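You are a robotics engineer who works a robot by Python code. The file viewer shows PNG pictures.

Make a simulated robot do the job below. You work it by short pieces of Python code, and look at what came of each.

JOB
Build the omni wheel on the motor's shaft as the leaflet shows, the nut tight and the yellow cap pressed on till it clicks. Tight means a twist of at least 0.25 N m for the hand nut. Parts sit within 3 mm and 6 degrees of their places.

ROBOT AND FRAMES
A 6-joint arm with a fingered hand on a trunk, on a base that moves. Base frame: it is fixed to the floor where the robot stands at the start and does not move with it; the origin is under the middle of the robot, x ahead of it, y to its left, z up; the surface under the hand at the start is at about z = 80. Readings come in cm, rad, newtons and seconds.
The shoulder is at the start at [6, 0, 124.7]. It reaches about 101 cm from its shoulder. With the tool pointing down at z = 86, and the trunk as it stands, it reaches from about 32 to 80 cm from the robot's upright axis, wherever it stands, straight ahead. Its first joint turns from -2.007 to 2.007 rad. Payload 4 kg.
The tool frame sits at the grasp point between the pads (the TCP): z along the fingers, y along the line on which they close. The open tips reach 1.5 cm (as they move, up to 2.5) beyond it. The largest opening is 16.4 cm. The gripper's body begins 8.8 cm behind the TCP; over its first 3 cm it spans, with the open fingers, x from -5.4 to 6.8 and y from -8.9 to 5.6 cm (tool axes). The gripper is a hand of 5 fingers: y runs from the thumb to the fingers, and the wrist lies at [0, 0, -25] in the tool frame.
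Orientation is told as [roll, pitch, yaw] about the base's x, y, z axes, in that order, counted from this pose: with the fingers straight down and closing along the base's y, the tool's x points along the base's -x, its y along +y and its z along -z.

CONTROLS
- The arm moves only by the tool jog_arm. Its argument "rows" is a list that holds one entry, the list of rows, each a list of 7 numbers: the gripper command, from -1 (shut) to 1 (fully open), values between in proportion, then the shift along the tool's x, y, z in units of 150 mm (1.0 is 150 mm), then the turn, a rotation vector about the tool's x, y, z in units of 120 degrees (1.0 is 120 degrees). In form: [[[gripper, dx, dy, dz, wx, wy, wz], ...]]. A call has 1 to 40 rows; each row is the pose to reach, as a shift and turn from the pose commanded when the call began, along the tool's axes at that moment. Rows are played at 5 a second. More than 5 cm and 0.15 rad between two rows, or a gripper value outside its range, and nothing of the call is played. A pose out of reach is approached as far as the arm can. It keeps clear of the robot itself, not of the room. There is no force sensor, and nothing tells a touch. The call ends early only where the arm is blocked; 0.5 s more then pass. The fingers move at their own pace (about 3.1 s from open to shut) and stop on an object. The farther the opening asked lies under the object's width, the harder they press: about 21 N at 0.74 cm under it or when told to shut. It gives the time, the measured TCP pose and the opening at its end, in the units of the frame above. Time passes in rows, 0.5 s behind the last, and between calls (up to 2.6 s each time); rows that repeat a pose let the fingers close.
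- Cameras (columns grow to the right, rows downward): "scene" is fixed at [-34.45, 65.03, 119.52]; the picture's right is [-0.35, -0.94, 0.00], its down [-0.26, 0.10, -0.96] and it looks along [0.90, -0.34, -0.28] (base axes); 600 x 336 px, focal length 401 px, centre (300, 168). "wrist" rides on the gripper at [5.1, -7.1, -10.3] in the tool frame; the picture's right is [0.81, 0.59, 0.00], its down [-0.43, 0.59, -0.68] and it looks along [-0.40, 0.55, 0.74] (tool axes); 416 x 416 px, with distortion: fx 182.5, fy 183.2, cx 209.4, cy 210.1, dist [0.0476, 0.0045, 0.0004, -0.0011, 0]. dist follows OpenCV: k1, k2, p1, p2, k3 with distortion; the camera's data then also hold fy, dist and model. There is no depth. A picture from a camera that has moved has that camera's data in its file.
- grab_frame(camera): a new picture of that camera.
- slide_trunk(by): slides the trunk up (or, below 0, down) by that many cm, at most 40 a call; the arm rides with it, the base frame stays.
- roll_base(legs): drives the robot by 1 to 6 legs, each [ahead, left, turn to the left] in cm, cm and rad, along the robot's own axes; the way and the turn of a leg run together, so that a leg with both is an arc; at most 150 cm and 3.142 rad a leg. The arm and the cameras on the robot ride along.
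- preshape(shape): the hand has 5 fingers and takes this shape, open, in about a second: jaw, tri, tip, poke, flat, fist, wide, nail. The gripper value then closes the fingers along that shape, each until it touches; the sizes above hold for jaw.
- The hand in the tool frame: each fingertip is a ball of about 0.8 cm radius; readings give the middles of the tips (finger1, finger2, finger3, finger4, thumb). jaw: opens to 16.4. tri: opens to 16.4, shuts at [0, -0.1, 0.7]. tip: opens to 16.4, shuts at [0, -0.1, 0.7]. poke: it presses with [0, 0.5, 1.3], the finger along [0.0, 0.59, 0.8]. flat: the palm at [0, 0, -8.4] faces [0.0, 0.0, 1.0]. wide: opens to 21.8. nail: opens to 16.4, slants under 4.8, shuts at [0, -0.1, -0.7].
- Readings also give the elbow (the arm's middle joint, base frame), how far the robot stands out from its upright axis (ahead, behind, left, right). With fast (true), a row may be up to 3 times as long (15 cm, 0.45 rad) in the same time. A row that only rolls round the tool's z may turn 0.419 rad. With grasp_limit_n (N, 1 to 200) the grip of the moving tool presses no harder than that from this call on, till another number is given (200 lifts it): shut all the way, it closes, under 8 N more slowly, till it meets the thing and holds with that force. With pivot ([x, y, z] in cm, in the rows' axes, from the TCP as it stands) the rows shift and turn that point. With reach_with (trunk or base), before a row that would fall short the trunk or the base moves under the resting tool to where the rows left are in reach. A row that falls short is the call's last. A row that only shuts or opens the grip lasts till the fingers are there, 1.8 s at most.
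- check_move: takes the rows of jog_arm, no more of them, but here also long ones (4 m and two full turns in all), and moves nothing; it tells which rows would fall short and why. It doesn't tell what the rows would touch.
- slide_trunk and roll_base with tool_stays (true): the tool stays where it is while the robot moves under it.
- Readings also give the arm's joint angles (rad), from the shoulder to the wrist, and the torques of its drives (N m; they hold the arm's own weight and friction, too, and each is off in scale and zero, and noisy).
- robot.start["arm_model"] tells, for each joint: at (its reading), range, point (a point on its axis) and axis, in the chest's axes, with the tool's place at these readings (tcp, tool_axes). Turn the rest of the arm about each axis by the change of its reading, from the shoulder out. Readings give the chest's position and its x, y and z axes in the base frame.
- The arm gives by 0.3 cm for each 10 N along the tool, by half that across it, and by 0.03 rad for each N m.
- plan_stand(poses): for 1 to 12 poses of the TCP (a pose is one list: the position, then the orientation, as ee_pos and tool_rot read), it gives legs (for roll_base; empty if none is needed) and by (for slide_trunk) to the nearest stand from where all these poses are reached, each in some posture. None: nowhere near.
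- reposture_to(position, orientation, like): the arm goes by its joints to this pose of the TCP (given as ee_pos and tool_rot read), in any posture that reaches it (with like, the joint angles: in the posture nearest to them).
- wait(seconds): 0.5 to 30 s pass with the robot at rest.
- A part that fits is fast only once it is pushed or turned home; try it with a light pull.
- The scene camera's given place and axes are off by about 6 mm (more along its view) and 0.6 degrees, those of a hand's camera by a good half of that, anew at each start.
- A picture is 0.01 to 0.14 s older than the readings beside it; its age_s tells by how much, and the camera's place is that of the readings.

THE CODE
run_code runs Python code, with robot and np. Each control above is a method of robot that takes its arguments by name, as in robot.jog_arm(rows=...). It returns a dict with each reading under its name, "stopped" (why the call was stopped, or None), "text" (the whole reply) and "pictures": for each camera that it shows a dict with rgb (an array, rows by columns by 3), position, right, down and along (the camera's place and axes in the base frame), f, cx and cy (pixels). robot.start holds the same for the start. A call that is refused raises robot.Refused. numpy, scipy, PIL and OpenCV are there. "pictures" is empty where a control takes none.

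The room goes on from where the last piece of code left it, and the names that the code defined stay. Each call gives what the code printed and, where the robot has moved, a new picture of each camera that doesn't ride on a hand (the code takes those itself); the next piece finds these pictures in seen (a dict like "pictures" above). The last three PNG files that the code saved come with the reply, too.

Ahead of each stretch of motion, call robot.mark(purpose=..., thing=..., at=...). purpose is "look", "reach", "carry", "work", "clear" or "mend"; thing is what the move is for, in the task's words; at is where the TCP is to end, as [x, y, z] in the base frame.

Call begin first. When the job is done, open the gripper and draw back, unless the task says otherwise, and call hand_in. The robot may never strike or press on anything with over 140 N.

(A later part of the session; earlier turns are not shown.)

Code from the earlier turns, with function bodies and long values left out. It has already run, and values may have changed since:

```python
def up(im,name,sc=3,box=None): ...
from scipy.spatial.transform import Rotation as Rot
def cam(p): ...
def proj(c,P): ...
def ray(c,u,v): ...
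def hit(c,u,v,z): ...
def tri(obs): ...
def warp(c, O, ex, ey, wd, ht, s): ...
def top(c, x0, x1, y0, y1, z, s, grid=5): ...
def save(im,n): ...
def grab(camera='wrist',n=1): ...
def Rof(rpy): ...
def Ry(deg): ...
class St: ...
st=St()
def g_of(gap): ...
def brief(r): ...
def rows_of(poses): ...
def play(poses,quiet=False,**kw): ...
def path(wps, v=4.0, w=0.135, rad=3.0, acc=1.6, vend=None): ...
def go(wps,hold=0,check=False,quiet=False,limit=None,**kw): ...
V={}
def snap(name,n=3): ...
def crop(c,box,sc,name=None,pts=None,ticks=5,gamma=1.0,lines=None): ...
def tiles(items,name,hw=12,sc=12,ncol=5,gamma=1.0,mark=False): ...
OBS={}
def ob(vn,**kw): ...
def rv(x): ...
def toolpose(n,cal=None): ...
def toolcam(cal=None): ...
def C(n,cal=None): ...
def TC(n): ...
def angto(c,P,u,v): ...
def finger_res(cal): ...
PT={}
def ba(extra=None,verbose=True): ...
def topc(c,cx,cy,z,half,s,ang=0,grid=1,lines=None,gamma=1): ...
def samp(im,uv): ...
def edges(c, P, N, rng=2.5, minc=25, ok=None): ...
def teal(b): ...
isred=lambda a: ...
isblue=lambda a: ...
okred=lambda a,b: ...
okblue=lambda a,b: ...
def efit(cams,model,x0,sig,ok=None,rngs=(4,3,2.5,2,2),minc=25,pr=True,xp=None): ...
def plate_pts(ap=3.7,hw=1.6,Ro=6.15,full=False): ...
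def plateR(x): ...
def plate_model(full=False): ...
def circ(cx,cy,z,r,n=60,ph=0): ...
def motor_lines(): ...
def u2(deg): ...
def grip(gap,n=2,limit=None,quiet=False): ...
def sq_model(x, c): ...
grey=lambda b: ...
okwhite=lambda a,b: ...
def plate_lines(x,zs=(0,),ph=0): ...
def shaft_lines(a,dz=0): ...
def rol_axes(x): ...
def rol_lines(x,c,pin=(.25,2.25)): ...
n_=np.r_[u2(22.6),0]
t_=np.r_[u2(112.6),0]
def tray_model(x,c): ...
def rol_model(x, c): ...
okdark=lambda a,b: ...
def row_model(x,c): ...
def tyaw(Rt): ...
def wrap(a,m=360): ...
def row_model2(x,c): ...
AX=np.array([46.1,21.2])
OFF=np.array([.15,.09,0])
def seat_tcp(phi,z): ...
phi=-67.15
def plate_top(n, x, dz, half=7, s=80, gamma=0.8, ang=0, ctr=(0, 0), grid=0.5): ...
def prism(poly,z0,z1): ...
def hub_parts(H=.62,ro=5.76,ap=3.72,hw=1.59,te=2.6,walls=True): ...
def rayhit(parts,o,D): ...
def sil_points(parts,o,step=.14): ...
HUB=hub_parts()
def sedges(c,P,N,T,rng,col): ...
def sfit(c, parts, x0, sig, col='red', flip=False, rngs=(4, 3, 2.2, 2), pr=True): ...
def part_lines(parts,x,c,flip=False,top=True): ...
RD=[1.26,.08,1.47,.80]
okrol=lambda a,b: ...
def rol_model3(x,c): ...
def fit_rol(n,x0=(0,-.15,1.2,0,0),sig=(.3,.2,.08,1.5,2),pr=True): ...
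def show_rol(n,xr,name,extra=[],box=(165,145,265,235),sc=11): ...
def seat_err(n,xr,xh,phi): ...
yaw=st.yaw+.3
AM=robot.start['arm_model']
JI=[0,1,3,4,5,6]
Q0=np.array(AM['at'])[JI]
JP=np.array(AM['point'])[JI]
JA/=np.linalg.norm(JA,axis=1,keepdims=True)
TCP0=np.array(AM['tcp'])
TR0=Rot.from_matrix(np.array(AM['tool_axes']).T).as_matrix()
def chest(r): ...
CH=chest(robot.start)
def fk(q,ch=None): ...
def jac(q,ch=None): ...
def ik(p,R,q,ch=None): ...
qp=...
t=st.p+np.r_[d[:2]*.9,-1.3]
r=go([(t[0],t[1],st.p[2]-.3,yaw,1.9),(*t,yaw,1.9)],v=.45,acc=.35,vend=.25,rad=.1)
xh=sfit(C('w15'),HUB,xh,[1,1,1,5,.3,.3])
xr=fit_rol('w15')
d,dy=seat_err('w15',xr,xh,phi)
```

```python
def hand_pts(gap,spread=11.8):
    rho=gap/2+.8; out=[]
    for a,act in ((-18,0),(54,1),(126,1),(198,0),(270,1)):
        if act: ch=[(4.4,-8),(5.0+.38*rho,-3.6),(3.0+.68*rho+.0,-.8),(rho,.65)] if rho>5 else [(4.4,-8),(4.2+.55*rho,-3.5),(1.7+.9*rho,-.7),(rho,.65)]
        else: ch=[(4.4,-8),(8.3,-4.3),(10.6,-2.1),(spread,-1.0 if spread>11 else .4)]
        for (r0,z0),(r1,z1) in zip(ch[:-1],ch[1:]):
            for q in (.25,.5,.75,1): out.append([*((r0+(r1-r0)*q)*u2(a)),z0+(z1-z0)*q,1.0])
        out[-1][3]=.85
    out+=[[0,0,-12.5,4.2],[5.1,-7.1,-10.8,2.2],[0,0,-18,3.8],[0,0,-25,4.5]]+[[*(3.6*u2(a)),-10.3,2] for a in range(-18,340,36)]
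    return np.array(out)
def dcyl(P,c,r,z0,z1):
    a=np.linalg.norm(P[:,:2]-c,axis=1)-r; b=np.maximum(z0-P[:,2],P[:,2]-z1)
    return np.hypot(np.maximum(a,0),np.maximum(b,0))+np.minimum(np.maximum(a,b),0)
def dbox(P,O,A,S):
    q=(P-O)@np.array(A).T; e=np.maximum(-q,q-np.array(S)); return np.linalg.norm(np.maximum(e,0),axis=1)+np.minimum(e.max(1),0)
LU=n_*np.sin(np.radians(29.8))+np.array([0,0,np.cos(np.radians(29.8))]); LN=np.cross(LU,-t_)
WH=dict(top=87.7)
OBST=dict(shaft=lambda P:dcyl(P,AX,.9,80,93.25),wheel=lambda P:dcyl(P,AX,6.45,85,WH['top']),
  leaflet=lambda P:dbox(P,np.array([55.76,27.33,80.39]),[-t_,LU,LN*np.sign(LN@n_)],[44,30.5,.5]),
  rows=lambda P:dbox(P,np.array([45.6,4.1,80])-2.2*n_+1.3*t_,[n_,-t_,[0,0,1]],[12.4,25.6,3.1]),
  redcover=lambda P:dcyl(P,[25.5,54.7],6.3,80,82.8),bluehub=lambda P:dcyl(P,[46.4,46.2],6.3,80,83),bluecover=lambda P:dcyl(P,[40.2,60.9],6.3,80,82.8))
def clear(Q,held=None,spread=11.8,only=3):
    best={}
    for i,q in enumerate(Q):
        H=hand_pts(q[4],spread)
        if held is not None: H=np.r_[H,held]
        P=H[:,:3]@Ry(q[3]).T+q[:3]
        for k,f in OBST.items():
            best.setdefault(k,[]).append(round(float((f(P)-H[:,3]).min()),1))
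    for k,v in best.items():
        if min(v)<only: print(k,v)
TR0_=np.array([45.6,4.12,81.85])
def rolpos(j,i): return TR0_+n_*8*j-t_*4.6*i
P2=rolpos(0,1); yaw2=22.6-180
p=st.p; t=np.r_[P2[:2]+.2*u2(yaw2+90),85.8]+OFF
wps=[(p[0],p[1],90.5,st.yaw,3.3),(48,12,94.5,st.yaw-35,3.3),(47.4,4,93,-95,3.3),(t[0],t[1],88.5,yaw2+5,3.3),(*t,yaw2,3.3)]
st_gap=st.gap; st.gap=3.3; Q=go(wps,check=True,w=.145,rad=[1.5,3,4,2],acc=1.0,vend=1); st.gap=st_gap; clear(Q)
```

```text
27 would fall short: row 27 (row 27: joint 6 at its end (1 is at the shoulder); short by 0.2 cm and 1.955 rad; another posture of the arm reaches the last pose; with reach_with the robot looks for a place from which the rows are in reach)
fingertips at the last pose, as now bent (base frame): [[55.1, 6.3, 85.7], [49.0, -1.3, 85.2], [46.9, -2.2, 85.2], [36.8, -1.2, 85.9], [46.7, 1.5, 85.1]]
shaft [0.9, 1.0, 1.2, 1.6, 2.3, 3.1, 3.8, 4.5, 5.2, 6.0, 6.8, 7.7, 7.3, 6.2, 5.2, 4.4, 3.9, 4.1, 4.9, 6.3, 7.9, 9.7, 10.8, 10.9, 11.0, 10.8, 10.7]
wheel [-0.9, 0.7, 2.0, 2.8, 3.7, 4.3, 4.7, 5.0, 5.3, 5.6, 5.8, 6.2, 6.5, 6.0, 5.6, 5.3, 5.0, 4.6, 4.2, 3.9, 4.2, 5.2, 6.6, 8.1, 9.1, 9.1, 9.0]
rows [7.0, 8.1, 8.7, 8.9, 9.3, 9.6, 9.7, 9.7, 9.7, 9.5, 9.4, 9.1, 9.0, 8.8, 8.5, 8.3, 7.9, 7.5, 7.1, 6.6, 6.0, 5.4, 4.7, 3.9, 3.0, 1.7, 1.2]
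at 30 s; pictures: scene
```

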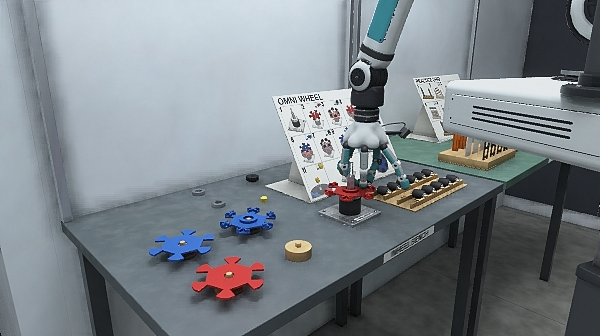

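```python
def rows_of(poses):
    rows=[];prev=np.zeros(3)
    for p,R,gap in poses:
        w=Rot.from_matrix(st.R.T@R).as_rotvec(); a=np.linalg.norm(w)
        if a>1e-6: w=min([w,w*(a-2*np.pi)/a],key=lambda v:np.linalg.norm(v-prev))
        prev=w; rows.append([g_of(gap)]+list(st.R.T@(np.array(p)-st.p)/15)+list(w/np.radians(120)))
    return [[[float(x) for x in r] for r in rows]]
def okreach(Q):
    tx=robot.check_move(rows=rows_of([(q[:3],Ry(q[3]),q[4]) for q in Q]))['text']
    if not tx.startswith('every row'): raise RuntimeError(tx)
okreach(Q)
robot.mark(purpose='clear',thing='roller 1',at=[p[0],p[1],91])
r=grip(3.3,1)
c=snap('w16')
xh=sfit(C('w16'),HUB,xh,[1,1,1,5,3,3]); xr=fit_rol('w16',(0,-.25,1.4,0,0)); d,dy=seat_err('w16',xr,xh,phi)
crop(V['w16'],(165,145,265,235),11,'b.png',gamma=.6)
```

```text
t 31.2 stop None pos [48.0, 16.54, 87.69] err [-0.13 -0.13  0.09] rot [-0.001, -0.001, 0.396] drot [-0.001 -0.001 -0.005] gap 3.34 q [-0.374, 0.714, 0.0, 2.04, 0.002, 0.386, -1.595] tq [0.06, -18.46, 0.17, -5.84, 0.01, 0.08, -0.07]
sfit [45.982 21.072 86.258 22.796  1.454  1.025 -0.217] n 235 med 0.115 sd [0.003 0.01  0.01  0.066 0.091 0.09 ]
fit [ 0.003 -0.299  1.298  0.609  0.076] n 48 med 0.09 sd [0.024 0.023 0.04  0.451 0.709]
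to go [ 0.005  0.051 -0.136] radial -0.045 tangential 0.024 dyaw 0.62 pitch -0.09
at 31 s; pictures: scene, b.png
```

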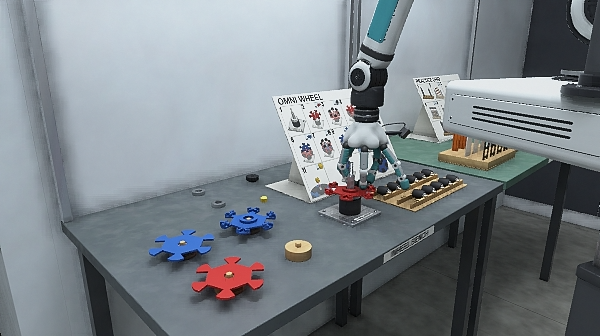

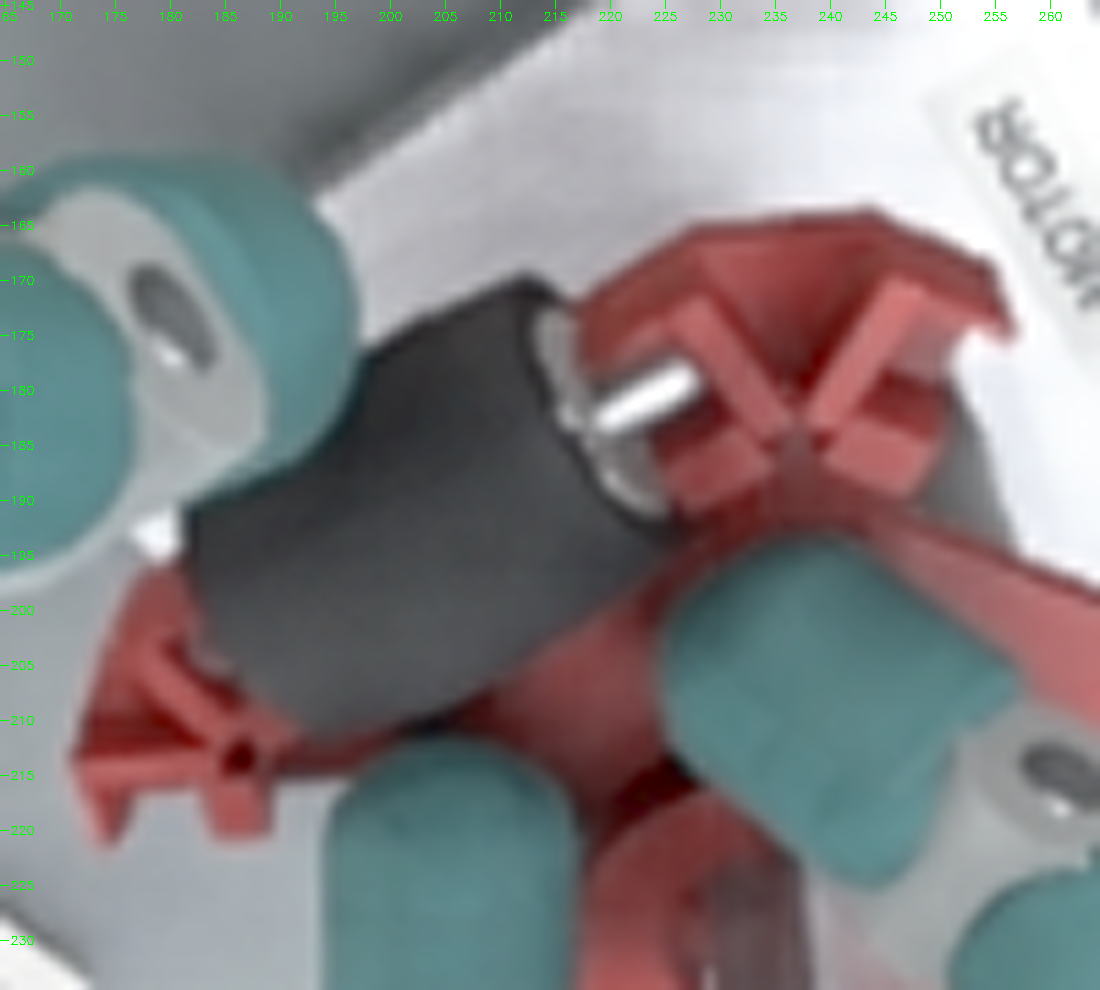

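```python
robot.mark(purpose='reach',thing='roller 2',at=[t[0],t[1],83.1])
r=go(wps,w=.145,rad=[1.5,3,4,2],acc=1.0,vend=1)
c=snap('w17'); up(c['rgb'],'a.png',2.5)
V['s17']=grab('scene',3); crop(C('s17'),(305,150,455,230),9,'c.png',gamma=.8)
xs=sfit(C('s17'),HUB,[*AX,86.1,22.85,0,0],[.3,.3,.3,2,5,5],rngs=(2.5,2,1.5))
```

```text
t 37.0 stop None pos [47.42, -0.43, 85.89] err [-0.175 -0.209  0.09 ] rot [-0.001, -0.004, -2.748] drot [-0.001  0.004 -0.001] gap 3.25 q [0.012, 0.721, 0.0, 2.136, 0.003, 0.288, 1.161] tq [0.13, -18.18, 0.09, -5.29, -0.15, 0.03, -0.01]
sfit [46.58  20.774 85.834 23.411 -0.538 -0.544 -0.064] n 226 med 0.208 sd [0.259 0.143 0.107 0.276 0.236 0.235]
at 37 s; pictures: scene, a.png, c.png
```

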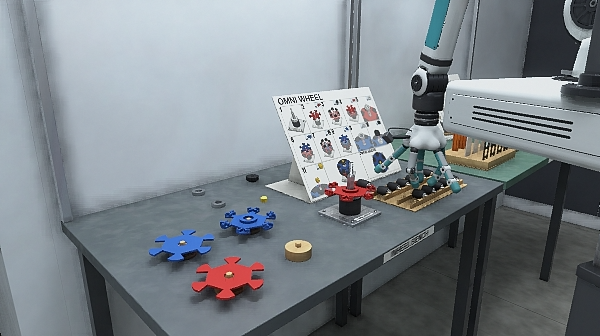

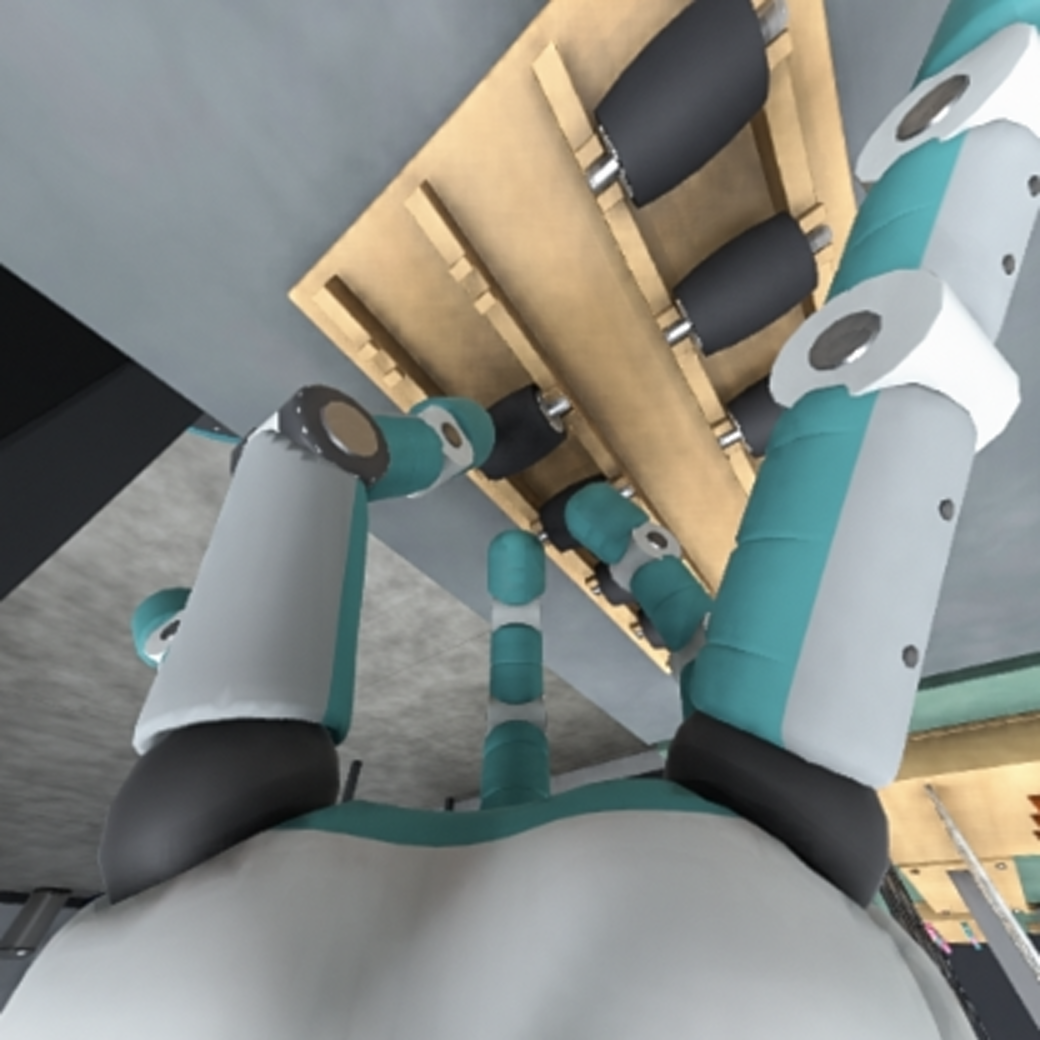

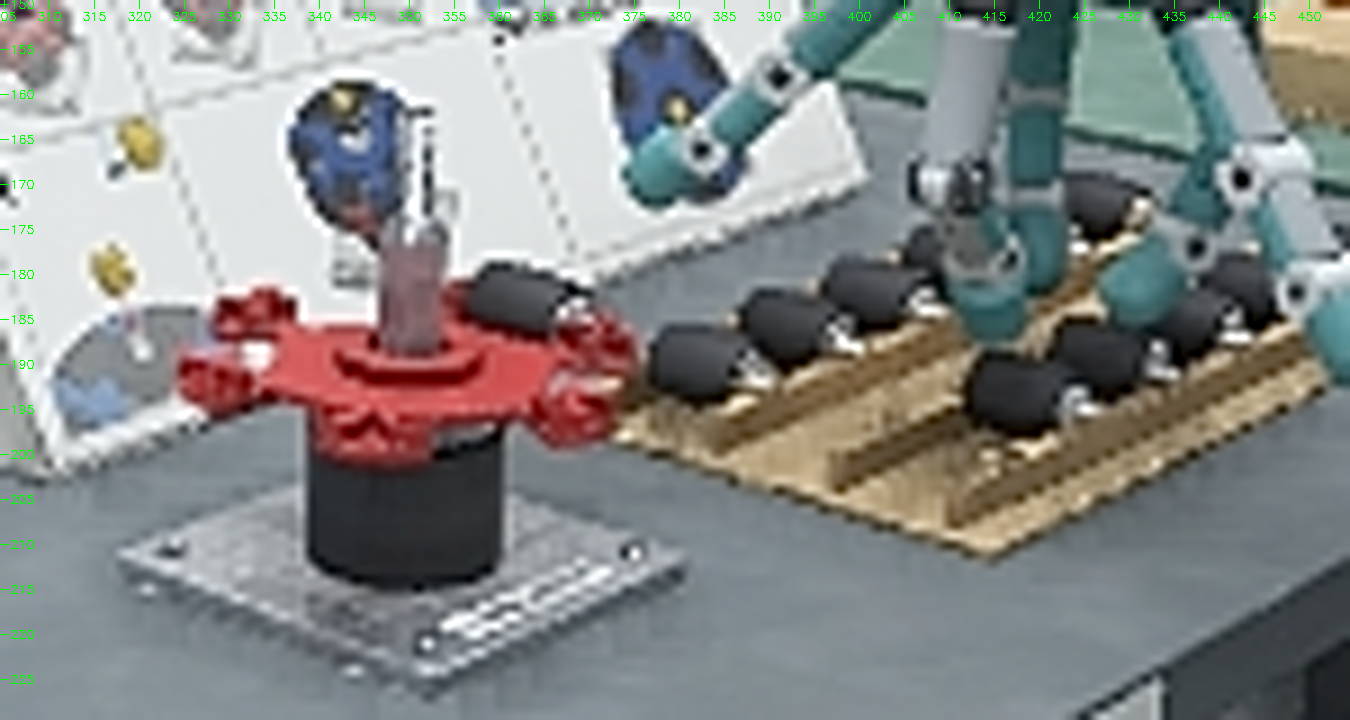

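```python
LEFT={(j,i) for j in range(2) for i in range(6)}-{(0,0)}
def fit_tray(n,ji,show=None,zs=.1):
    c=C(n); use=[k for k in sorted(LEFT) if k==ji or (np.linalg.norm(rolpos(*k)-c['pos'])<19)]
    def m(x,c):
        out=[rol_model3(np.r_[x[:3]+np.r_[u2(x[3]),0]*8*(j-ji[0])-np.r_[u2(x[3]+90),0]*4.6*(i-ji[1]),x[3],0],c) for j,i in use]
        return [np.concatenate([o[k] for o in out]) for k in range(3)]
    x=efit([c],m,[*rolpos(*ji),22.6],[.5,.5,zs,1],okrol,rngs=(6,4,3,2,1.6))
    x1=efit([c],rol_model3,np.r_[x,0],[.1,.1,.01,.5,.01],okrol,rngs=(2.5,2,1.6))
    p,Rt=toolpose(n); print('in tool',Rt.T@(x[:3]-p),Rt.T@(x1[:3]-p))
    if show: crop(c,(100,0,350,260),4,show,ticks=20,gamma=.8,lines=sum([rol_lines(np.r_[x[:3]+np.r_[u2(x[3]),0]*8*(j-ji[0])-np.r_[u2(x[3]+90),0]*4.6*(i-ji[1]),x[3],0,RD],c,(.25,2.15)) for j,i in use],[]))
    return x1
x=fit_tray('w17',(0,1),'a.png'); print(rolpos(0,1))
```

```text
fit [47.525 -0.188 81.87  22.048] n 231 med 0.246 sd [0.005 0.008 0.009 0.051]
fit [47.536 -0.105 81.984 22.241 -0.   ] n 63 med 0.075 sd [0.009 0.025 0.041 0.32  0.01 ]
in tool [ 0.125 -0.26   3.918] [ 0.167 -0.333  3.804]
[47.368 -0.127 81.85 ]
at 37 s; pictures: a.png
```

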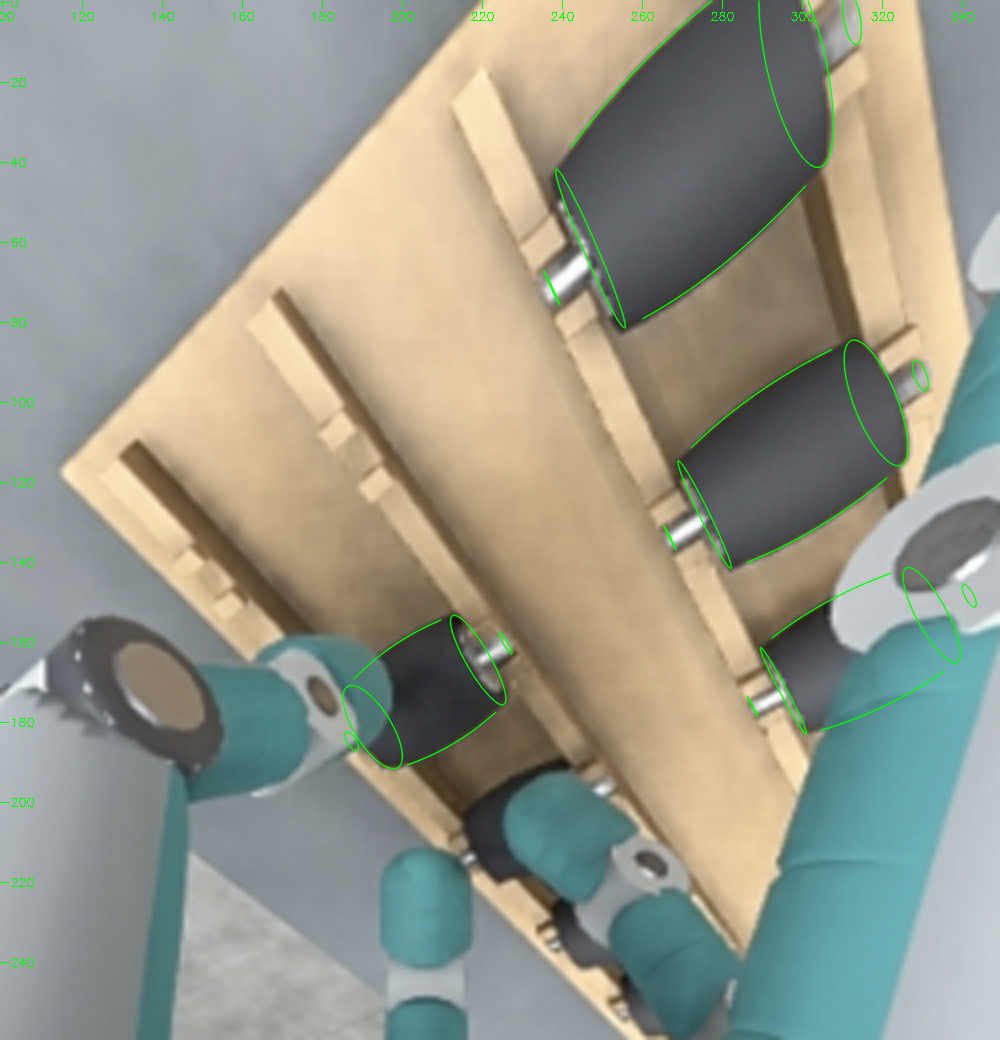

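```python
def seg(frm,wps,**kw):
    sv=(st.p,st.yaw,st.gap); st.p=np.array(frm[:3]);st.yaw=frm[3];st.gap=frm[4]
    try: return path(wps,**kw)
    finally: st.p,st.yaw,st.gap=sv
def now(): return np.r_[st.p,st.yaw,st.gap]
def run(Q,limit=None,quiet=False):
    okreach(Q[:40])
    r=play([(q[:3],Ry(q[3]),q[4]) for q in Q],quiet=quiet,**({} if limit is None else dict(grasp_limit_n=limit))); st.yaw=Q[-1][3]; return r
def withgap(q,g,n=1): 
    q=np.array(q,float); q[4]=g; return np.repeat(q[None],n,0)
HELD=np.array([[0,-.2,1.2,1.3],[1,-.2,1.2,1.2],[-1,-.2,1.2,1.2],[2,-.2,1.2,.3],[-2,-.2,1.2,.3]])
def descend_on(n,x,zt=1.24):
    p,Rt=toolpose(n); yaw=st.yaw+.7*wrap(x[3]-tyaw(Rt),180)
    t=st.p+(x[:3]-Rt@[-.03,-.22,zt]-p); print('target',t,yaw)
    t[2]=np.clip(t[2],83.05,83.22)
    Q=seg(now(),[(t[0],t[1],84.6,yaw,3.3),(*t,yaw,3.3)],v=1.2,acc=.8,vend=.4,rad=.5)
    return run(np.r_[Q,Q[-1:],withgap(Q[-1],1.9,2)],limit=6)
x[2]=81.92;x[:2]=[47.53,-.14]
r=descend_on('w17',x)
c=snap('w18'); xr=fit_rol('w18'); show_rol('w18',xr,'b.png')
phi=112.85; t=seat_tcp(phi,89.3); yaw=phi+90-360
p=st.p
Q=seg(now(),[(p[0],p[1],87,st.yaw,1.9),(46.8,11,97.3,yaw,1.9),(t[0],t[1],97.3,yaw,1.9),(*t,yaw,1.9)],rad=[2,5,2.5],v=3.5,acc=.9,vend=.7); clear(Q,HELD)
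```

```text
target [47.719 -0.079 83.171] -157.7092880615863
t 39.4 stop None pos [47.43, -0.3, 83.34] err [-0.289 -0.221  0.169] rot [-0.002, -0.003, -2.756] drot [ 0.001  0.004 -0.003] gap 2.19 q [0.009, 0.792, 0.0, 2.103, 0.0, 0.248, 1.175] tq [0.22, -18.21, 0.1, -4.88, -0.09, 0.13, -0.04]
fit [ 0.09  -0.197  1.239 -1.215 -0.48 ] n 29 med 0.101 sd [0.04  0.047 0.064 0.705 0.848]
shaft [10.3, 10.5, 10.5, 9.7, 9.4, 7.9, 6.4, 4.5, 2.4, 1.6, 2.7, 1.9, 1.1, 0.9, 0.9, 0.9]
wheel [7.5, 8.6, 8.9, 7.9, 7.1, 7.0, 6.9, 7.0, 7.1, 7.1, 7.0, 4.6, 2.2, 0.5, -0.6, -0.9]
rows [-1.8, -0.3, 1.9, 4.2, 6.6, 9.1, 11.6, 13.9, 15.8, 17.9, 20.2, 19.8, 18.5, 17.6, 17.1, 17.0]
at 39 s; pictures: scene, b.png
```

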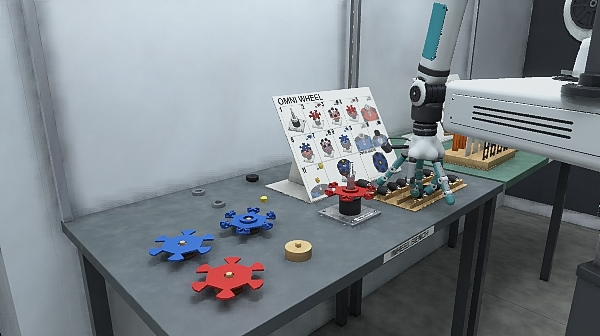

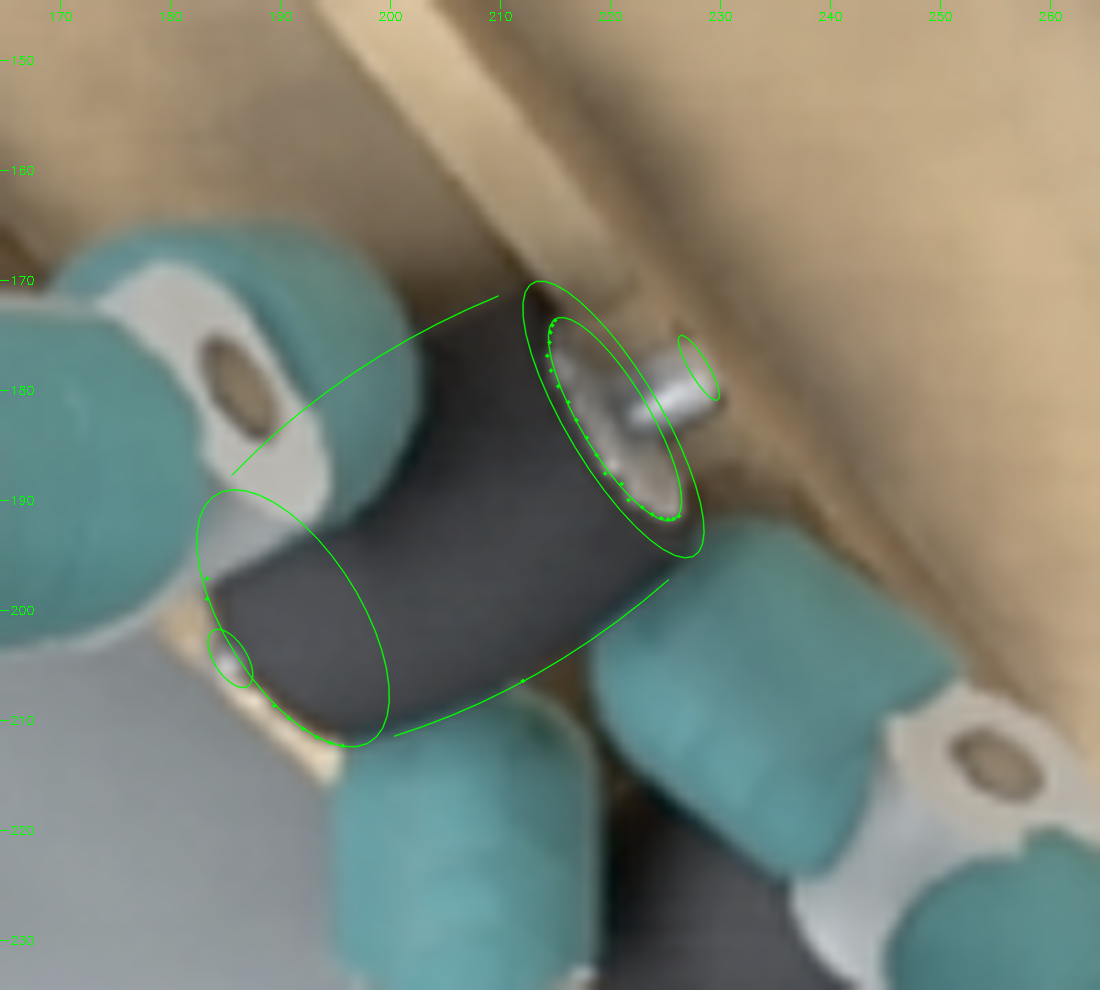

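```python
def look_seat(n,phi,col='red',z=86.12,ang=22.85,name='a.png',x0=(0,-.22,1.2,0,0)):
    c=snap(n); xh=sfit(C(n),HUB,[*AX,z,ang,0,0],[1,1,1,5,1,1],col=col,rngs=(5,4,3,2.2,2)); xr=fit_rol(n,x0); d,dy=seat_err(n,xr,xh,phi)
    show_rol(n,xr,name,part_lines(HUB,xh,C(n)),box=(160,140,305,255),sc=7)
    return d,dy,xh,xr
robot.mark(purpose='carry',thing='roller 2',at=[t[0],t[1],87.8])
r=run(Q)
d,dy,xh,xr=look_seat('w19',phi)
```

```text
t 42.9 stop None pos [44.25, 25.91, 89.29] err [-0.039 -0.034 -0.01 ] rot [0.001, -0.005, -2.747] drot [-0.003  0.004 -0.004] gap 1.88 q [-0.593, 0.688, 0.0, 2.019, 0.002, 0.435, 1.768] tq [0.48, -19.58, 0.17, -6.48, -0.01, -0.04, -0.05]
sfit [46.205 20.955 86.116 22.663 -0.331 -0.108 -0.109] n 267 med 0.151 sd [0.003 0.011 0.012 0.068 0.108 0.097]
fit [ 0.   -0.22  1.2   0.    0.  ] n 0 med None sd [0.3  0.2  0.08 1.5  2.  ]
to go [ 0.011 -0.195 -1.795] radial -0.184 tangential 0.065 dyaw -0.09 pitch -0.24
at 43 s; pictures: scene, a.png
```

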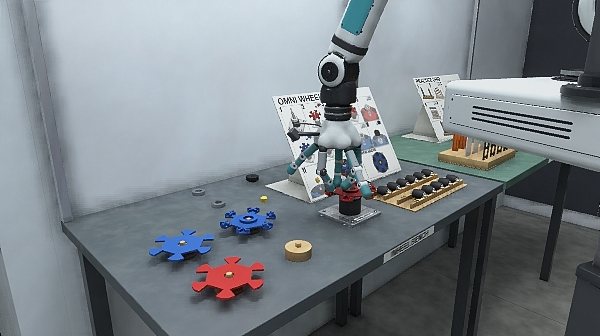

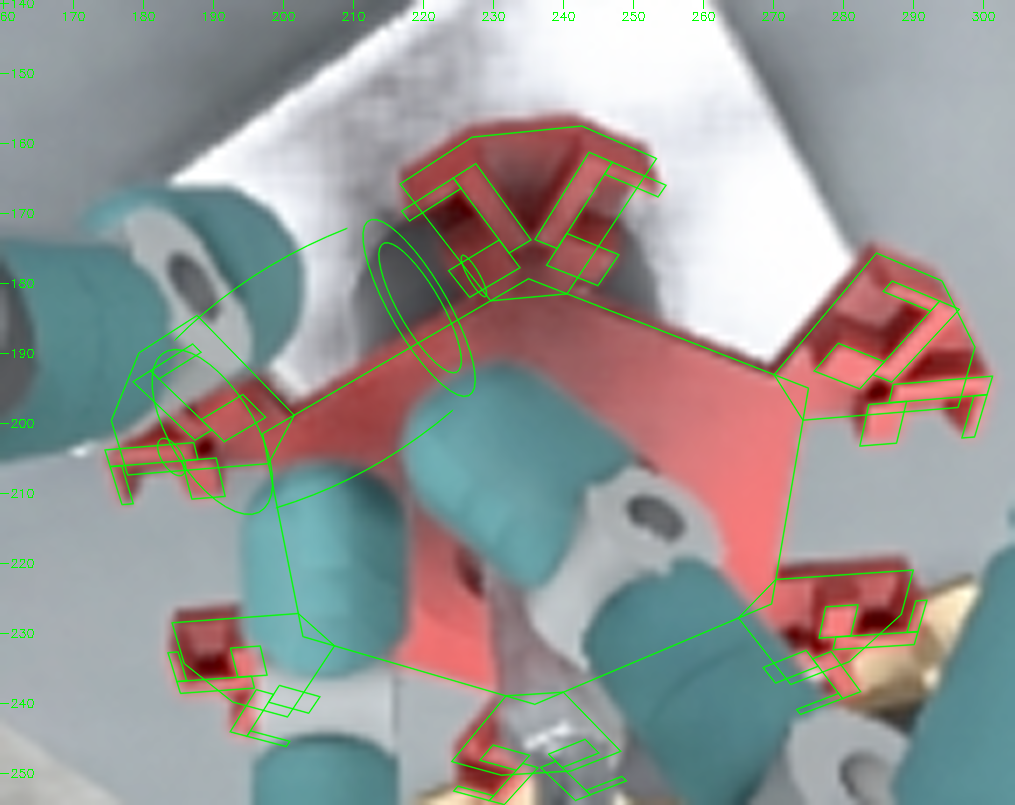

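```python
V['s19']=grab('scene',3); crop(C('s19'),(305,140,480,230),8,'c.png',gamma=.8)
up(V['w19']['rgb'],'a.png',2.5)
print(st.log[-2][3]['fingertips'],st.r['fingertips'])
```

```text
[[10.04, -3.39, -0.11], [1.12, 1.5, 0.61], [-1.09, 1.52, 0.73], [-10.03, -3.29, 0.02], [-0.06, -1.89, 0.76]] [[11.25, -3.6, -1.16], [1.01, 1.44, 0.74], [-0.96, 1.33, 0.71], [-11.26, -3.7, -1.2], [-0.04, -1.84, 0.67]]
at 43 s; pictures: c.png, a.png
```

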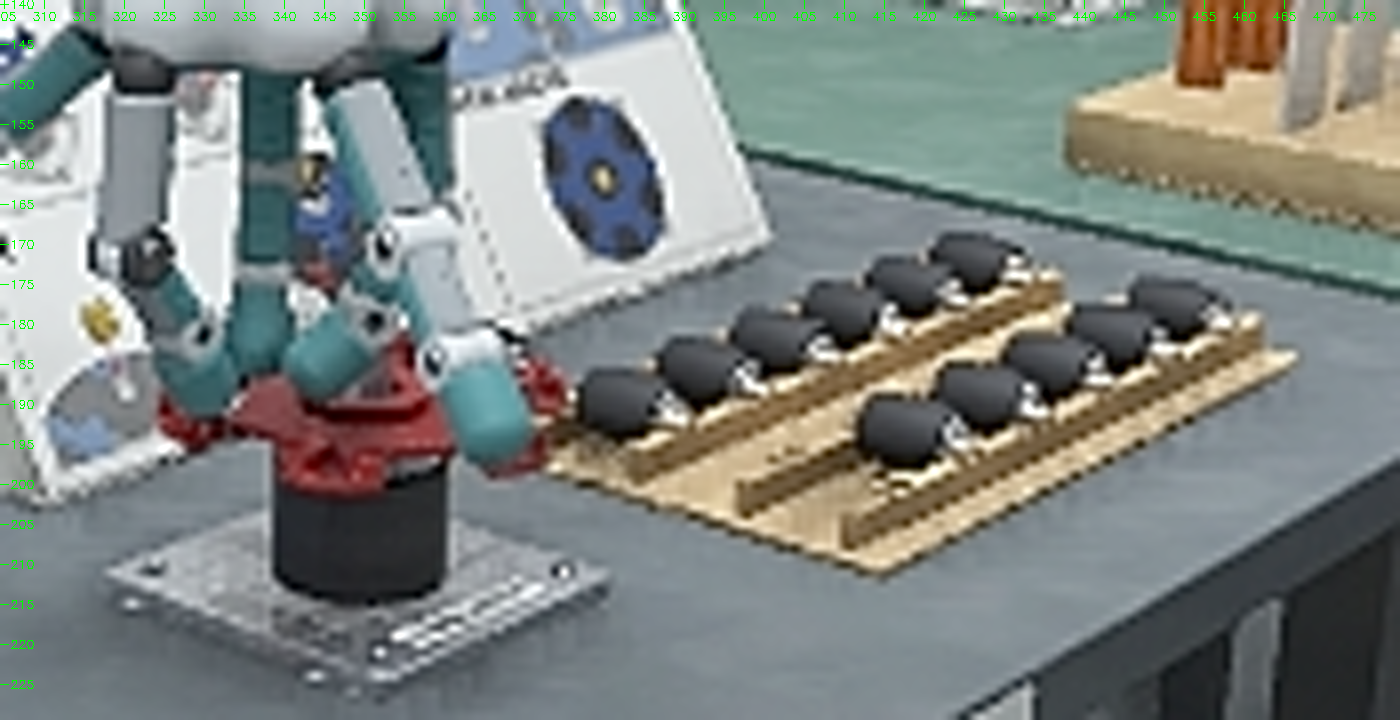

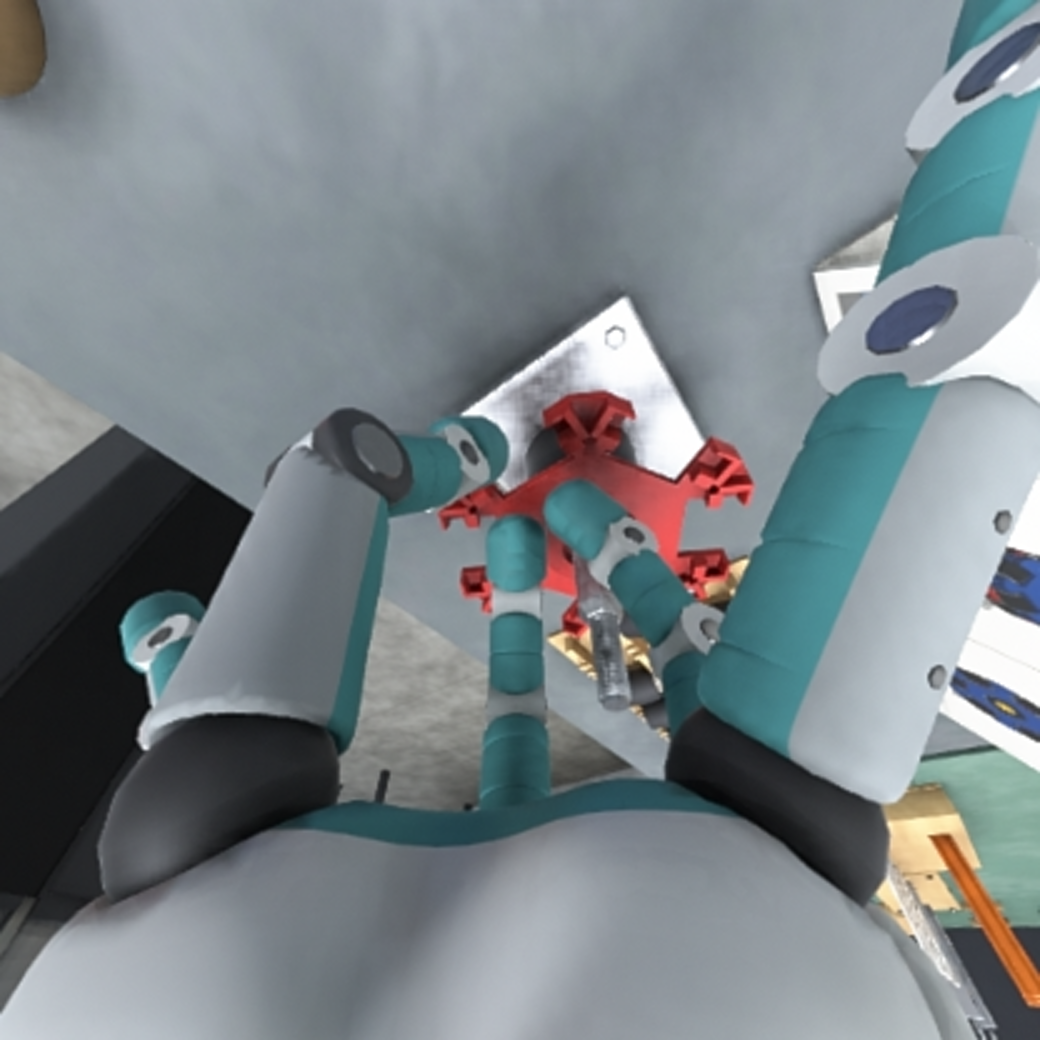

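```python
def ycent(n,u,v,r=7):
    im=V[n]['rgb'].astype(float); u=int(round(u));v=int(round(v)); u0=max(u-r,0)
    a=im[v-r:v+r+1,u0:u+r+1]; w=np.clip(np.minimum(a[...,0],a[...,1])-a[...,2]-25,0,None)
    yy,xx=np.mgrid[v-r:v+r+1,u0:u+r+1]; return (float((w*xx).sum()/w.sum()),float((w*yy).sum()/w.sum()))
for n,u,v in (('w1',50/3,598/3),('w5',25,695/3),('w6',6,622/2.5),('w19',1003/2.5,708/2.5),('s0',380,161.7)): ob(n,Ldot=ycent(n,u,v,6))
for n,u,v in (('w1',505/3,698/3),('w5',175,245),('w6',428/2.5,662/2.5),('w8',411/2.5,756/2.5),('s0',320.2,165.4),('w0',485/2.5,501/2.5)): ob(n,Lcap=ycent(n,u,v,8 if n not in('s0','w0') else 4))
ob('w10',T1=(247.8,162.3)); ob('w11',T1=(256.2,183.7)); ob('w5',T1=(42.3,4.7))
tiles([('w17',115,118),('w13',250,115),('w13',126,115),('w13',176,225),('w19',250,118),('w19',326,108),('w10',181,250),('w10',183,277),('w5',243,60),('w5',142,73),('w13',164,266),('w13',179,293),('w13',144,303),('w13',249,286),('w5',260,229)],'a.png',hw=10,sc=14)
```

```text
at 43 s; pictures: a.png
```

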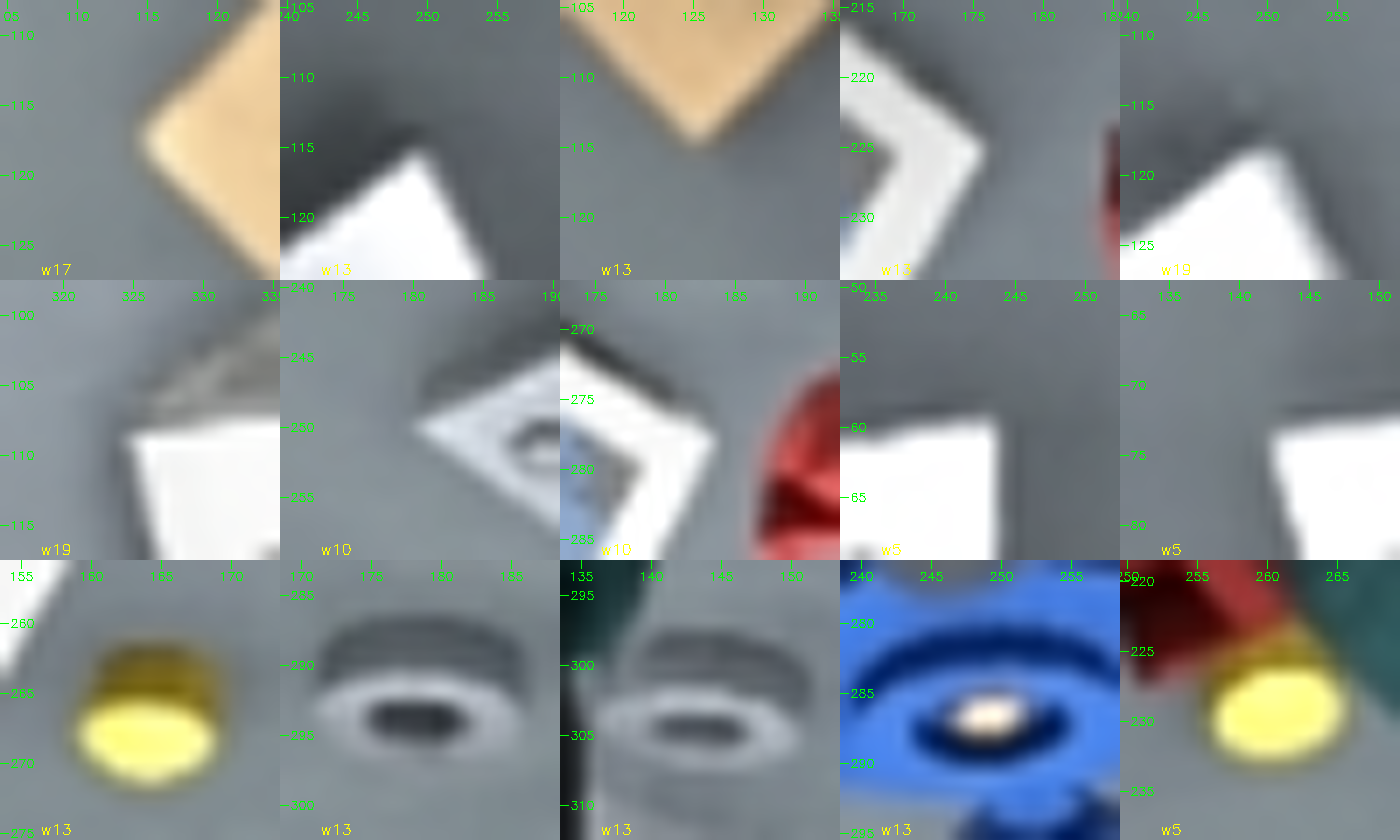

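```python
ob('w17',T1=(114.1,117.7)); ob('w13',A=(249.6,114.7),T2=(125.2,115.2),BL=(176,225.2),cap=(164,268.5),r1=(178.3,293.9),r2=(143.4,304.6),bpeg=(249,286.5))
ob('w19',D=(250,117.7),BL=(324.2,108.5)); ob('w10',C=(179.7,250),BL=(183.6,277.6)); ob('w5',B=(243.8,59.2),A=(142,73.5),cap=(260.6,229.6))
for n in ('w13','w14','w19'):
    x=sfit(C(n),HUB,[*AX,86.12,22.85,0,0],[1,1,1,5,.3,.3],rngs=(5,4,3,2.2,2))
    for k in range(3): OBS[(n,'h%d'%k)]=(*proj(C(n),x[:3]+np.r_[5*u2(x[3]+120*k),0]),.5)
def ba2():
    global finger_res
    ba()
ba()
for k in ('BL','Ldot','Lcap'): print(k,PT[k]@n_,PT[k]@t_,PT[k][2])
```

```text
sfit [46.106 21.052 86.118 22.675 -0.097  0.168 -0.173] n 251 med 0.139 sd [0.004 0.012 0.014 0.065 0.099 0.102]
sfit [46.092 21.084 86.127 22.601 -0.029  0.135 -0.209] n 246 med 0.149 sd [0.004 0.012 0.012 0.067 0.097 0.095]
sfit [46.205 20.957 86.117 22.66  -0.295 -0.099 -0.112] n 266 med 0.144 sd [0.003 0.011 0.012 0.067 0.107 0.093]
cost 19.31478579931444 n 109 h [ 0.436 -0.098 -0.124] [-0.2    0.02   0.038] sd [0.043 0.044 0.108] [0.09  0.085 0.11 ] s [ 0.018 -0.402 -1.117] [ 0.167  0.085 -0.293] fing [ 1.576  0.05  -0.168]
A [43.269 13.869 80.672] w0(-0.1,0.1) w1(-0.3,-0.1) s0(-0.0,0.2) w13(0.0,0.4) w5(-0.2,-0.1)
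B [38.988 23.957 80.672] w0(-0.2,0.0) w1(-0.2,-0.2) s0(0.3,-0.1) w5(0.3,0.1)
BL [55.848 27.205 80.423] w0(-0.1,-0.3) w1(0.2,0.0) s0(0.1,-0.5) w13(0.2,-0.4) w19(0.1,-0.1) w10(-0.1,0.1)
C [53.359 18.079 80.67 ] w0(-0.0,-0.0) w1(-0.1,0.1) w10(0.1,0.0)
D [49.077 28.217 80.679] w0(-0.0,-0.0) w1(-0.1,-0.2) s0(0.1,0.1) w19(0.0,-0.1)
Lcap [62.846 21.542 87.887] w1(0.1,0.1) w5(0.2,-0.0) w6(0.0,-0.3) w8(-0.4,0.1) s0(-0.2,0.1) w0(0.0,0.1)
Ldot [70.565 -2.555 84.428] w1(-0.0,-0.0) w5(-0.0,0.2) w6(0.1,-0.1) w19(-0.0,0.1) s0(-0.0,0.1)
T1 [41.312  5.463 80.249] w0(-0.1,-0.1) w1(-0.0,0.3) s0(0.0,0.0) w10(0.3,0.2) w11(-0.1,-0.1) w5(-0.1,-0.1) w17(-0.0,-0.0)
T2 [55.183 11.238 80.27 ] w0(-0.3,0.0) w1(0.2,0.2) s0(0.0,0.2) w13(0.1,-0.1)
bcpeg [40.283 60.789 82.502] w1(0.1,0.4) s0(0.2,0.3)
bpeg [46.493 46.078 82.725] w0(0.1,0.0) w2(-0.1,-0.2) s0(-0.2,-0.1) w13(-0.0,0.1)
cap [62.293 38.058 80.998] w0(0.1,0.0) w1(0.0,0.2) s0(-0.0,0.1) w13(0.1,-0.1) w5(-0.1,0.1)
h0 [50.768 22.98  86.088] w13(-0.1,0.1) w14(0.1,-0.1) w19(-0.0,0.0)
h1 [42.16  24.046 86.086] w13(-0.0,0.1) w14(0.0,-0.1) w19(-0.0,0.0)
h2 [45.51  16.054 86.09 ] w13(-0.0,0.1) w14(-0.0,-0.0) w19(-0.1,0.0)
r1 [63.546 49.885 80.914] w0(0.1,0.0) w1(-0.2,0.1) w2(0.1,-0.2) s0(-0.0,-0.2) w13(0.0,-0.0)
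r2 [74.424 53.51  80.913] w0(-0.0,0.3) w1(-0.1,0.0) w2(0.1,-0.1) s0(0.1,-0.1) w13(0.1,-0.1)
rpeg [31.771 39.929 82.696] w2(-0.0,-0.1) s0(-0.2,-0.1)
top [46.158 21.042 93.165] w0(0.0,0.0) w1(-0.0,-0.1) s0(-0.1,-0.1)
BL 62.01407537639464 3.6537537641269595 80.42265212532308
Ldot 64.16476006658431 -29.47649484507069 84.42814710858435
Lcap 66.29893780011379 -4.2636740506605255 87.88749828788812
at 43 s; pictures: none, as the robot has not moved
```

```python
for n in ('w11','w12','w13','w15','w16','w18'): fit_rol(n,(0,-.3,1.2,0,0),(.3,.3,.3,1.5,2))
AX=np.array([46.15,21.04]); TR0_=np.array([45.7,4.03,81.87])
st.tx=0.;st.ty=0.
def RQ(q): return Ry(q[3])@rv([np.radians(q[5]),0,0])@rv([0,np.radians(q[6]),0])
def now(): return np.r_[st.p,st.yaw,st.gap,st.tx,st.ty]
def seg(frm,wps,v=4.0,w=0.14,rad=3.0,acc=1.6,vend=None):
    K=np.array([list(frm)]+[list(a)+[0,0][:7-len(a)] for a in wps],float)
    def cost(d): return max(np.linalg.norm(d[:3]),np.radians(np.linalg.norm(d[[3,5,6]]))*v/w,1e-6)
    pts=[K[0]]
    for i in range(1,len(K)-1):
        a=K[i-1]-K[i];b=K[i+1]-K[i]; rr=rad[i-1] if hasattr(rad,'__len__') else rad
        fa=min(.5,rr/max(np.linalg.norm(a[:3]),1e-6));fb=min(.5,rr/max(np.linalg.norm(b[:3]),1e-6))
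        for t in np.linspace(0,1,12): pts.append(K[i]+(1-t)**2*a*fa+t**2*b*fb)
    pts.append(K[-1]); pts=np.array(pts)
    s=np.r_[0,np.cumsum([cost(d) for d in np.diff(pts,axis=0)])]; L=s[-1]; n=1
    while True:
        k=np.arange(n); stp=np.minimum(np.minimum((k+.7)*acc,(n-k-.5)*(vend or acc)),v)
        if stp.sum()>=L: break
        n+=1
    ss=np.cumsum(stp)*L/stp.sum()
    return np.stack([np.interp(ss,s,pts[:,j]) for j in range(7)],1)
def okreach(Q):
    tx=robot.check_move(rows=rows_of([(q[:3],RQ(q),q[4]) for q in Q]))['text']
    if not tx.startswith('every row'): raise RuntimeError(tx)
def run(Q,limit=None,quiet=False):
    okreach(Q)
    r=play([(q[:3],RQ(q),q[4]) for q in Q],quiet=quiet,**({} if limit is None else dict(grasp_limit_n=limit))); st.yaw=Q[-1][3];st.tx=Q[-1][5];st.ty=Q[-1][6]; return r
OBST['leaflet']=lambda P:dbox(P,PT['BL']-.05*n_,[-t_,LU,LN*np.sign(LN@n_)],[44,30.5,.5])
OBST['rows']=lambda P:np.min([dcyl(P,rolpos(*k)[:2],1.5,80,83.1) for k in LEFT]+[P[:,2]*0+99],0)
OBST['table']=lambda P:P[:,2]-80.3
def clear(Q,held=None,spread=11.8,only=2):
    best={}
    for i,q in enumerate(Q):
        H=hand_pts(q[4],spread)
        if held is not None: H=np.r_[H,held]
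        P=H[:,:3]@RQ(q).T+q[:3]
        for k,f in OBST.items(): best.setdefault(k,[]).append(round(float((f(P)-H[:,3]).min()),1))
    for k,v in best.items():
        if min(v)<only: print(k,v)
OFF=np.array([.17,.12,0])
def at(P,W,yaw,gap,tx,ty):
    q=np.r_[0,0,0,yaw,gap,tx,ty]; q[:3]=np.array(P)-RQ(q)@np.array(W)+OFF; return q
def dz(q,h,**kw):
    q=np.array(q,float); q[2]+=h
    for k,v in kw.items(): q[dict(yaw=3,gap=4,tx=5,ty=6)[k]]=v
    return q
for tx,ty in ((-9,5),(-11,6),(-11,7)):
    q=at(rolpos(1,0),[0,-.28,.9],-157.4,3.3,tx,ty); P=np.array([[11.25,-3.6,-1.15],[1.42,1.96,.62],[-1.42,1.96,.62],[0,-2.45,.62],[-11.25,-3.6,-1.15]])@RQ(q).T+q[:3]-OFF
    print(tx,ty,OBST['leaflet'](P[:1]),P[:,2]-81.87)
cur=(1,0); G=at(rolpos(*cur),[0,-.28,.9],-157.4,3.3,-11,6.5)
p=st.p
Q=seg(now(),[(p[0],p[1],96.5,st.yaw,3.3),(48,13,96.5,-157.4,3.3,-5,3),dz(G,7),dz(G,2.8)],rad=[2.5,5,3],acc=1.3,vend=1); clear(Q); okreach(Q)
```

```text
fit [-0.051 -0.385  1.188  0.069  1.393] n 59 med 0.081 sd [0.028 0.028 0.042 0.462 0.673]
fit [-0.074 -0.234  1.152  0.422  1.418] n 37 med 0.152 sd [0.051 0.057 0.078 0.648 1.015]
fit [-0.05  -0.317  1.148  0.58   1.748] n 36 med 0.052 sd [0.036 0.029 0.056 0.769 0.863]
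fit [-0.064 -0.345  1.183  0.78   0.723] n 34 med 0.114 sd [0.029 0.033 0.055 0.684 0.991]
fit [-0.011 -0.399  1.269  0.425  0.138] n 48 med 0.083 sd [0.024 0.023 0.04  0.447 0.707]
fit [ 0.045 -0.264  1.267 -1.126  0.05 ] n 29 med 0.12 sd [0.054 0.062 0.087 0.744 1.035]
-9 5 [1.247] [ 2.466  0.748  0.504 -0.064  0.529]
-11 6 [1.322] [ 2.522  0.846  0.555 -0.141  0.213]
-11 7 [1.466] [ 2.71   0.87   0.53  -0.141  0.018]
shaft [1.0, 1.1, 1.9, 1.9, 1.6, 2.6, 4.1, 5.1, 7.0, 6.1, 5.5, 5.4]
wheel [1.0, 3.1, 6.4, 7.2, 7.2, 6.7, 5.3, 4.2, 3.9, 2.8, 2.1, 2.1]
leaflet [7.9, 8.6, 9.5, 8.5, 8.4, 8.5, 7.6, 5.7, 3.9, 2.6, 1.9, 1.7]
rows [17.3, 18.2, 19.6, 17.5, 15.1, 13.0, 10.6, 7.9, 4.9, 2.6, 1.2, 0.7]
at 43 s; pictures: scene
```

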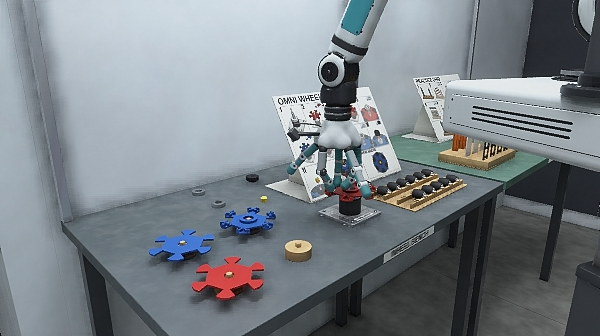

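```python
W0_=[0,-.3,.9]
G=at(rolpos(*cur),W0_,-157.4,3.3,-10,5.5)
Q=seg(now(),[(p[0],p[1],96.5,st.yaw,3.3),(48,13,96.5,-157.4,3.3,-5,3),dz(G,7),dz(G,2.8)],rad=[2.5,5,3],acc=1.3,vend=1); clear([G])
robot.mark(purpose='mend',thing='roller 2',at=list(G[:3]))
r=run(Q)
c=snap('w20'); up(c['rgb'],'b.png',2.5)
x=fit_tray('w20',cur,'a.png'); print(rolpos(*cur))
V['s20']=grab('scene',3); crop(C('s20'),(305,130,480,230),8,'c.png',gamma=.8)
```

```text
leaflet [0.2]
rows [-0.1]
table [0.6]
t 45.8 stop None pos [53.0, 7.04, 85.81] err [-0.23  -0.022  0.206] rot [0.173, 0.089, -2.728] drot [-0.     0.006  0.003] gap 3.24 q [-0.225, 0.771, 0.0, 2.039, -0.637, 0.258, 2.002] tq [-0.02, -19.13, 0.24, -6.32, -0.22, -0.07, -0.03]
fit [53.142  7.206 82.141 22.231] n 65 med 0.089 sd [0.008 0.029 0.038 0.376]
fit [53.141  7.206 82.142 22.193 -0.   ] n 65 med 0.09 sd [0.007 0.009 0.01  0.308 0.01 ]
in tool [-0.238 -1.028  3.52 ] [-0.238 -1.029  3.519]
[53.086  7.104 81.87 ]
at 46 s; pictures: scene, b.png, a.png, c.png
```

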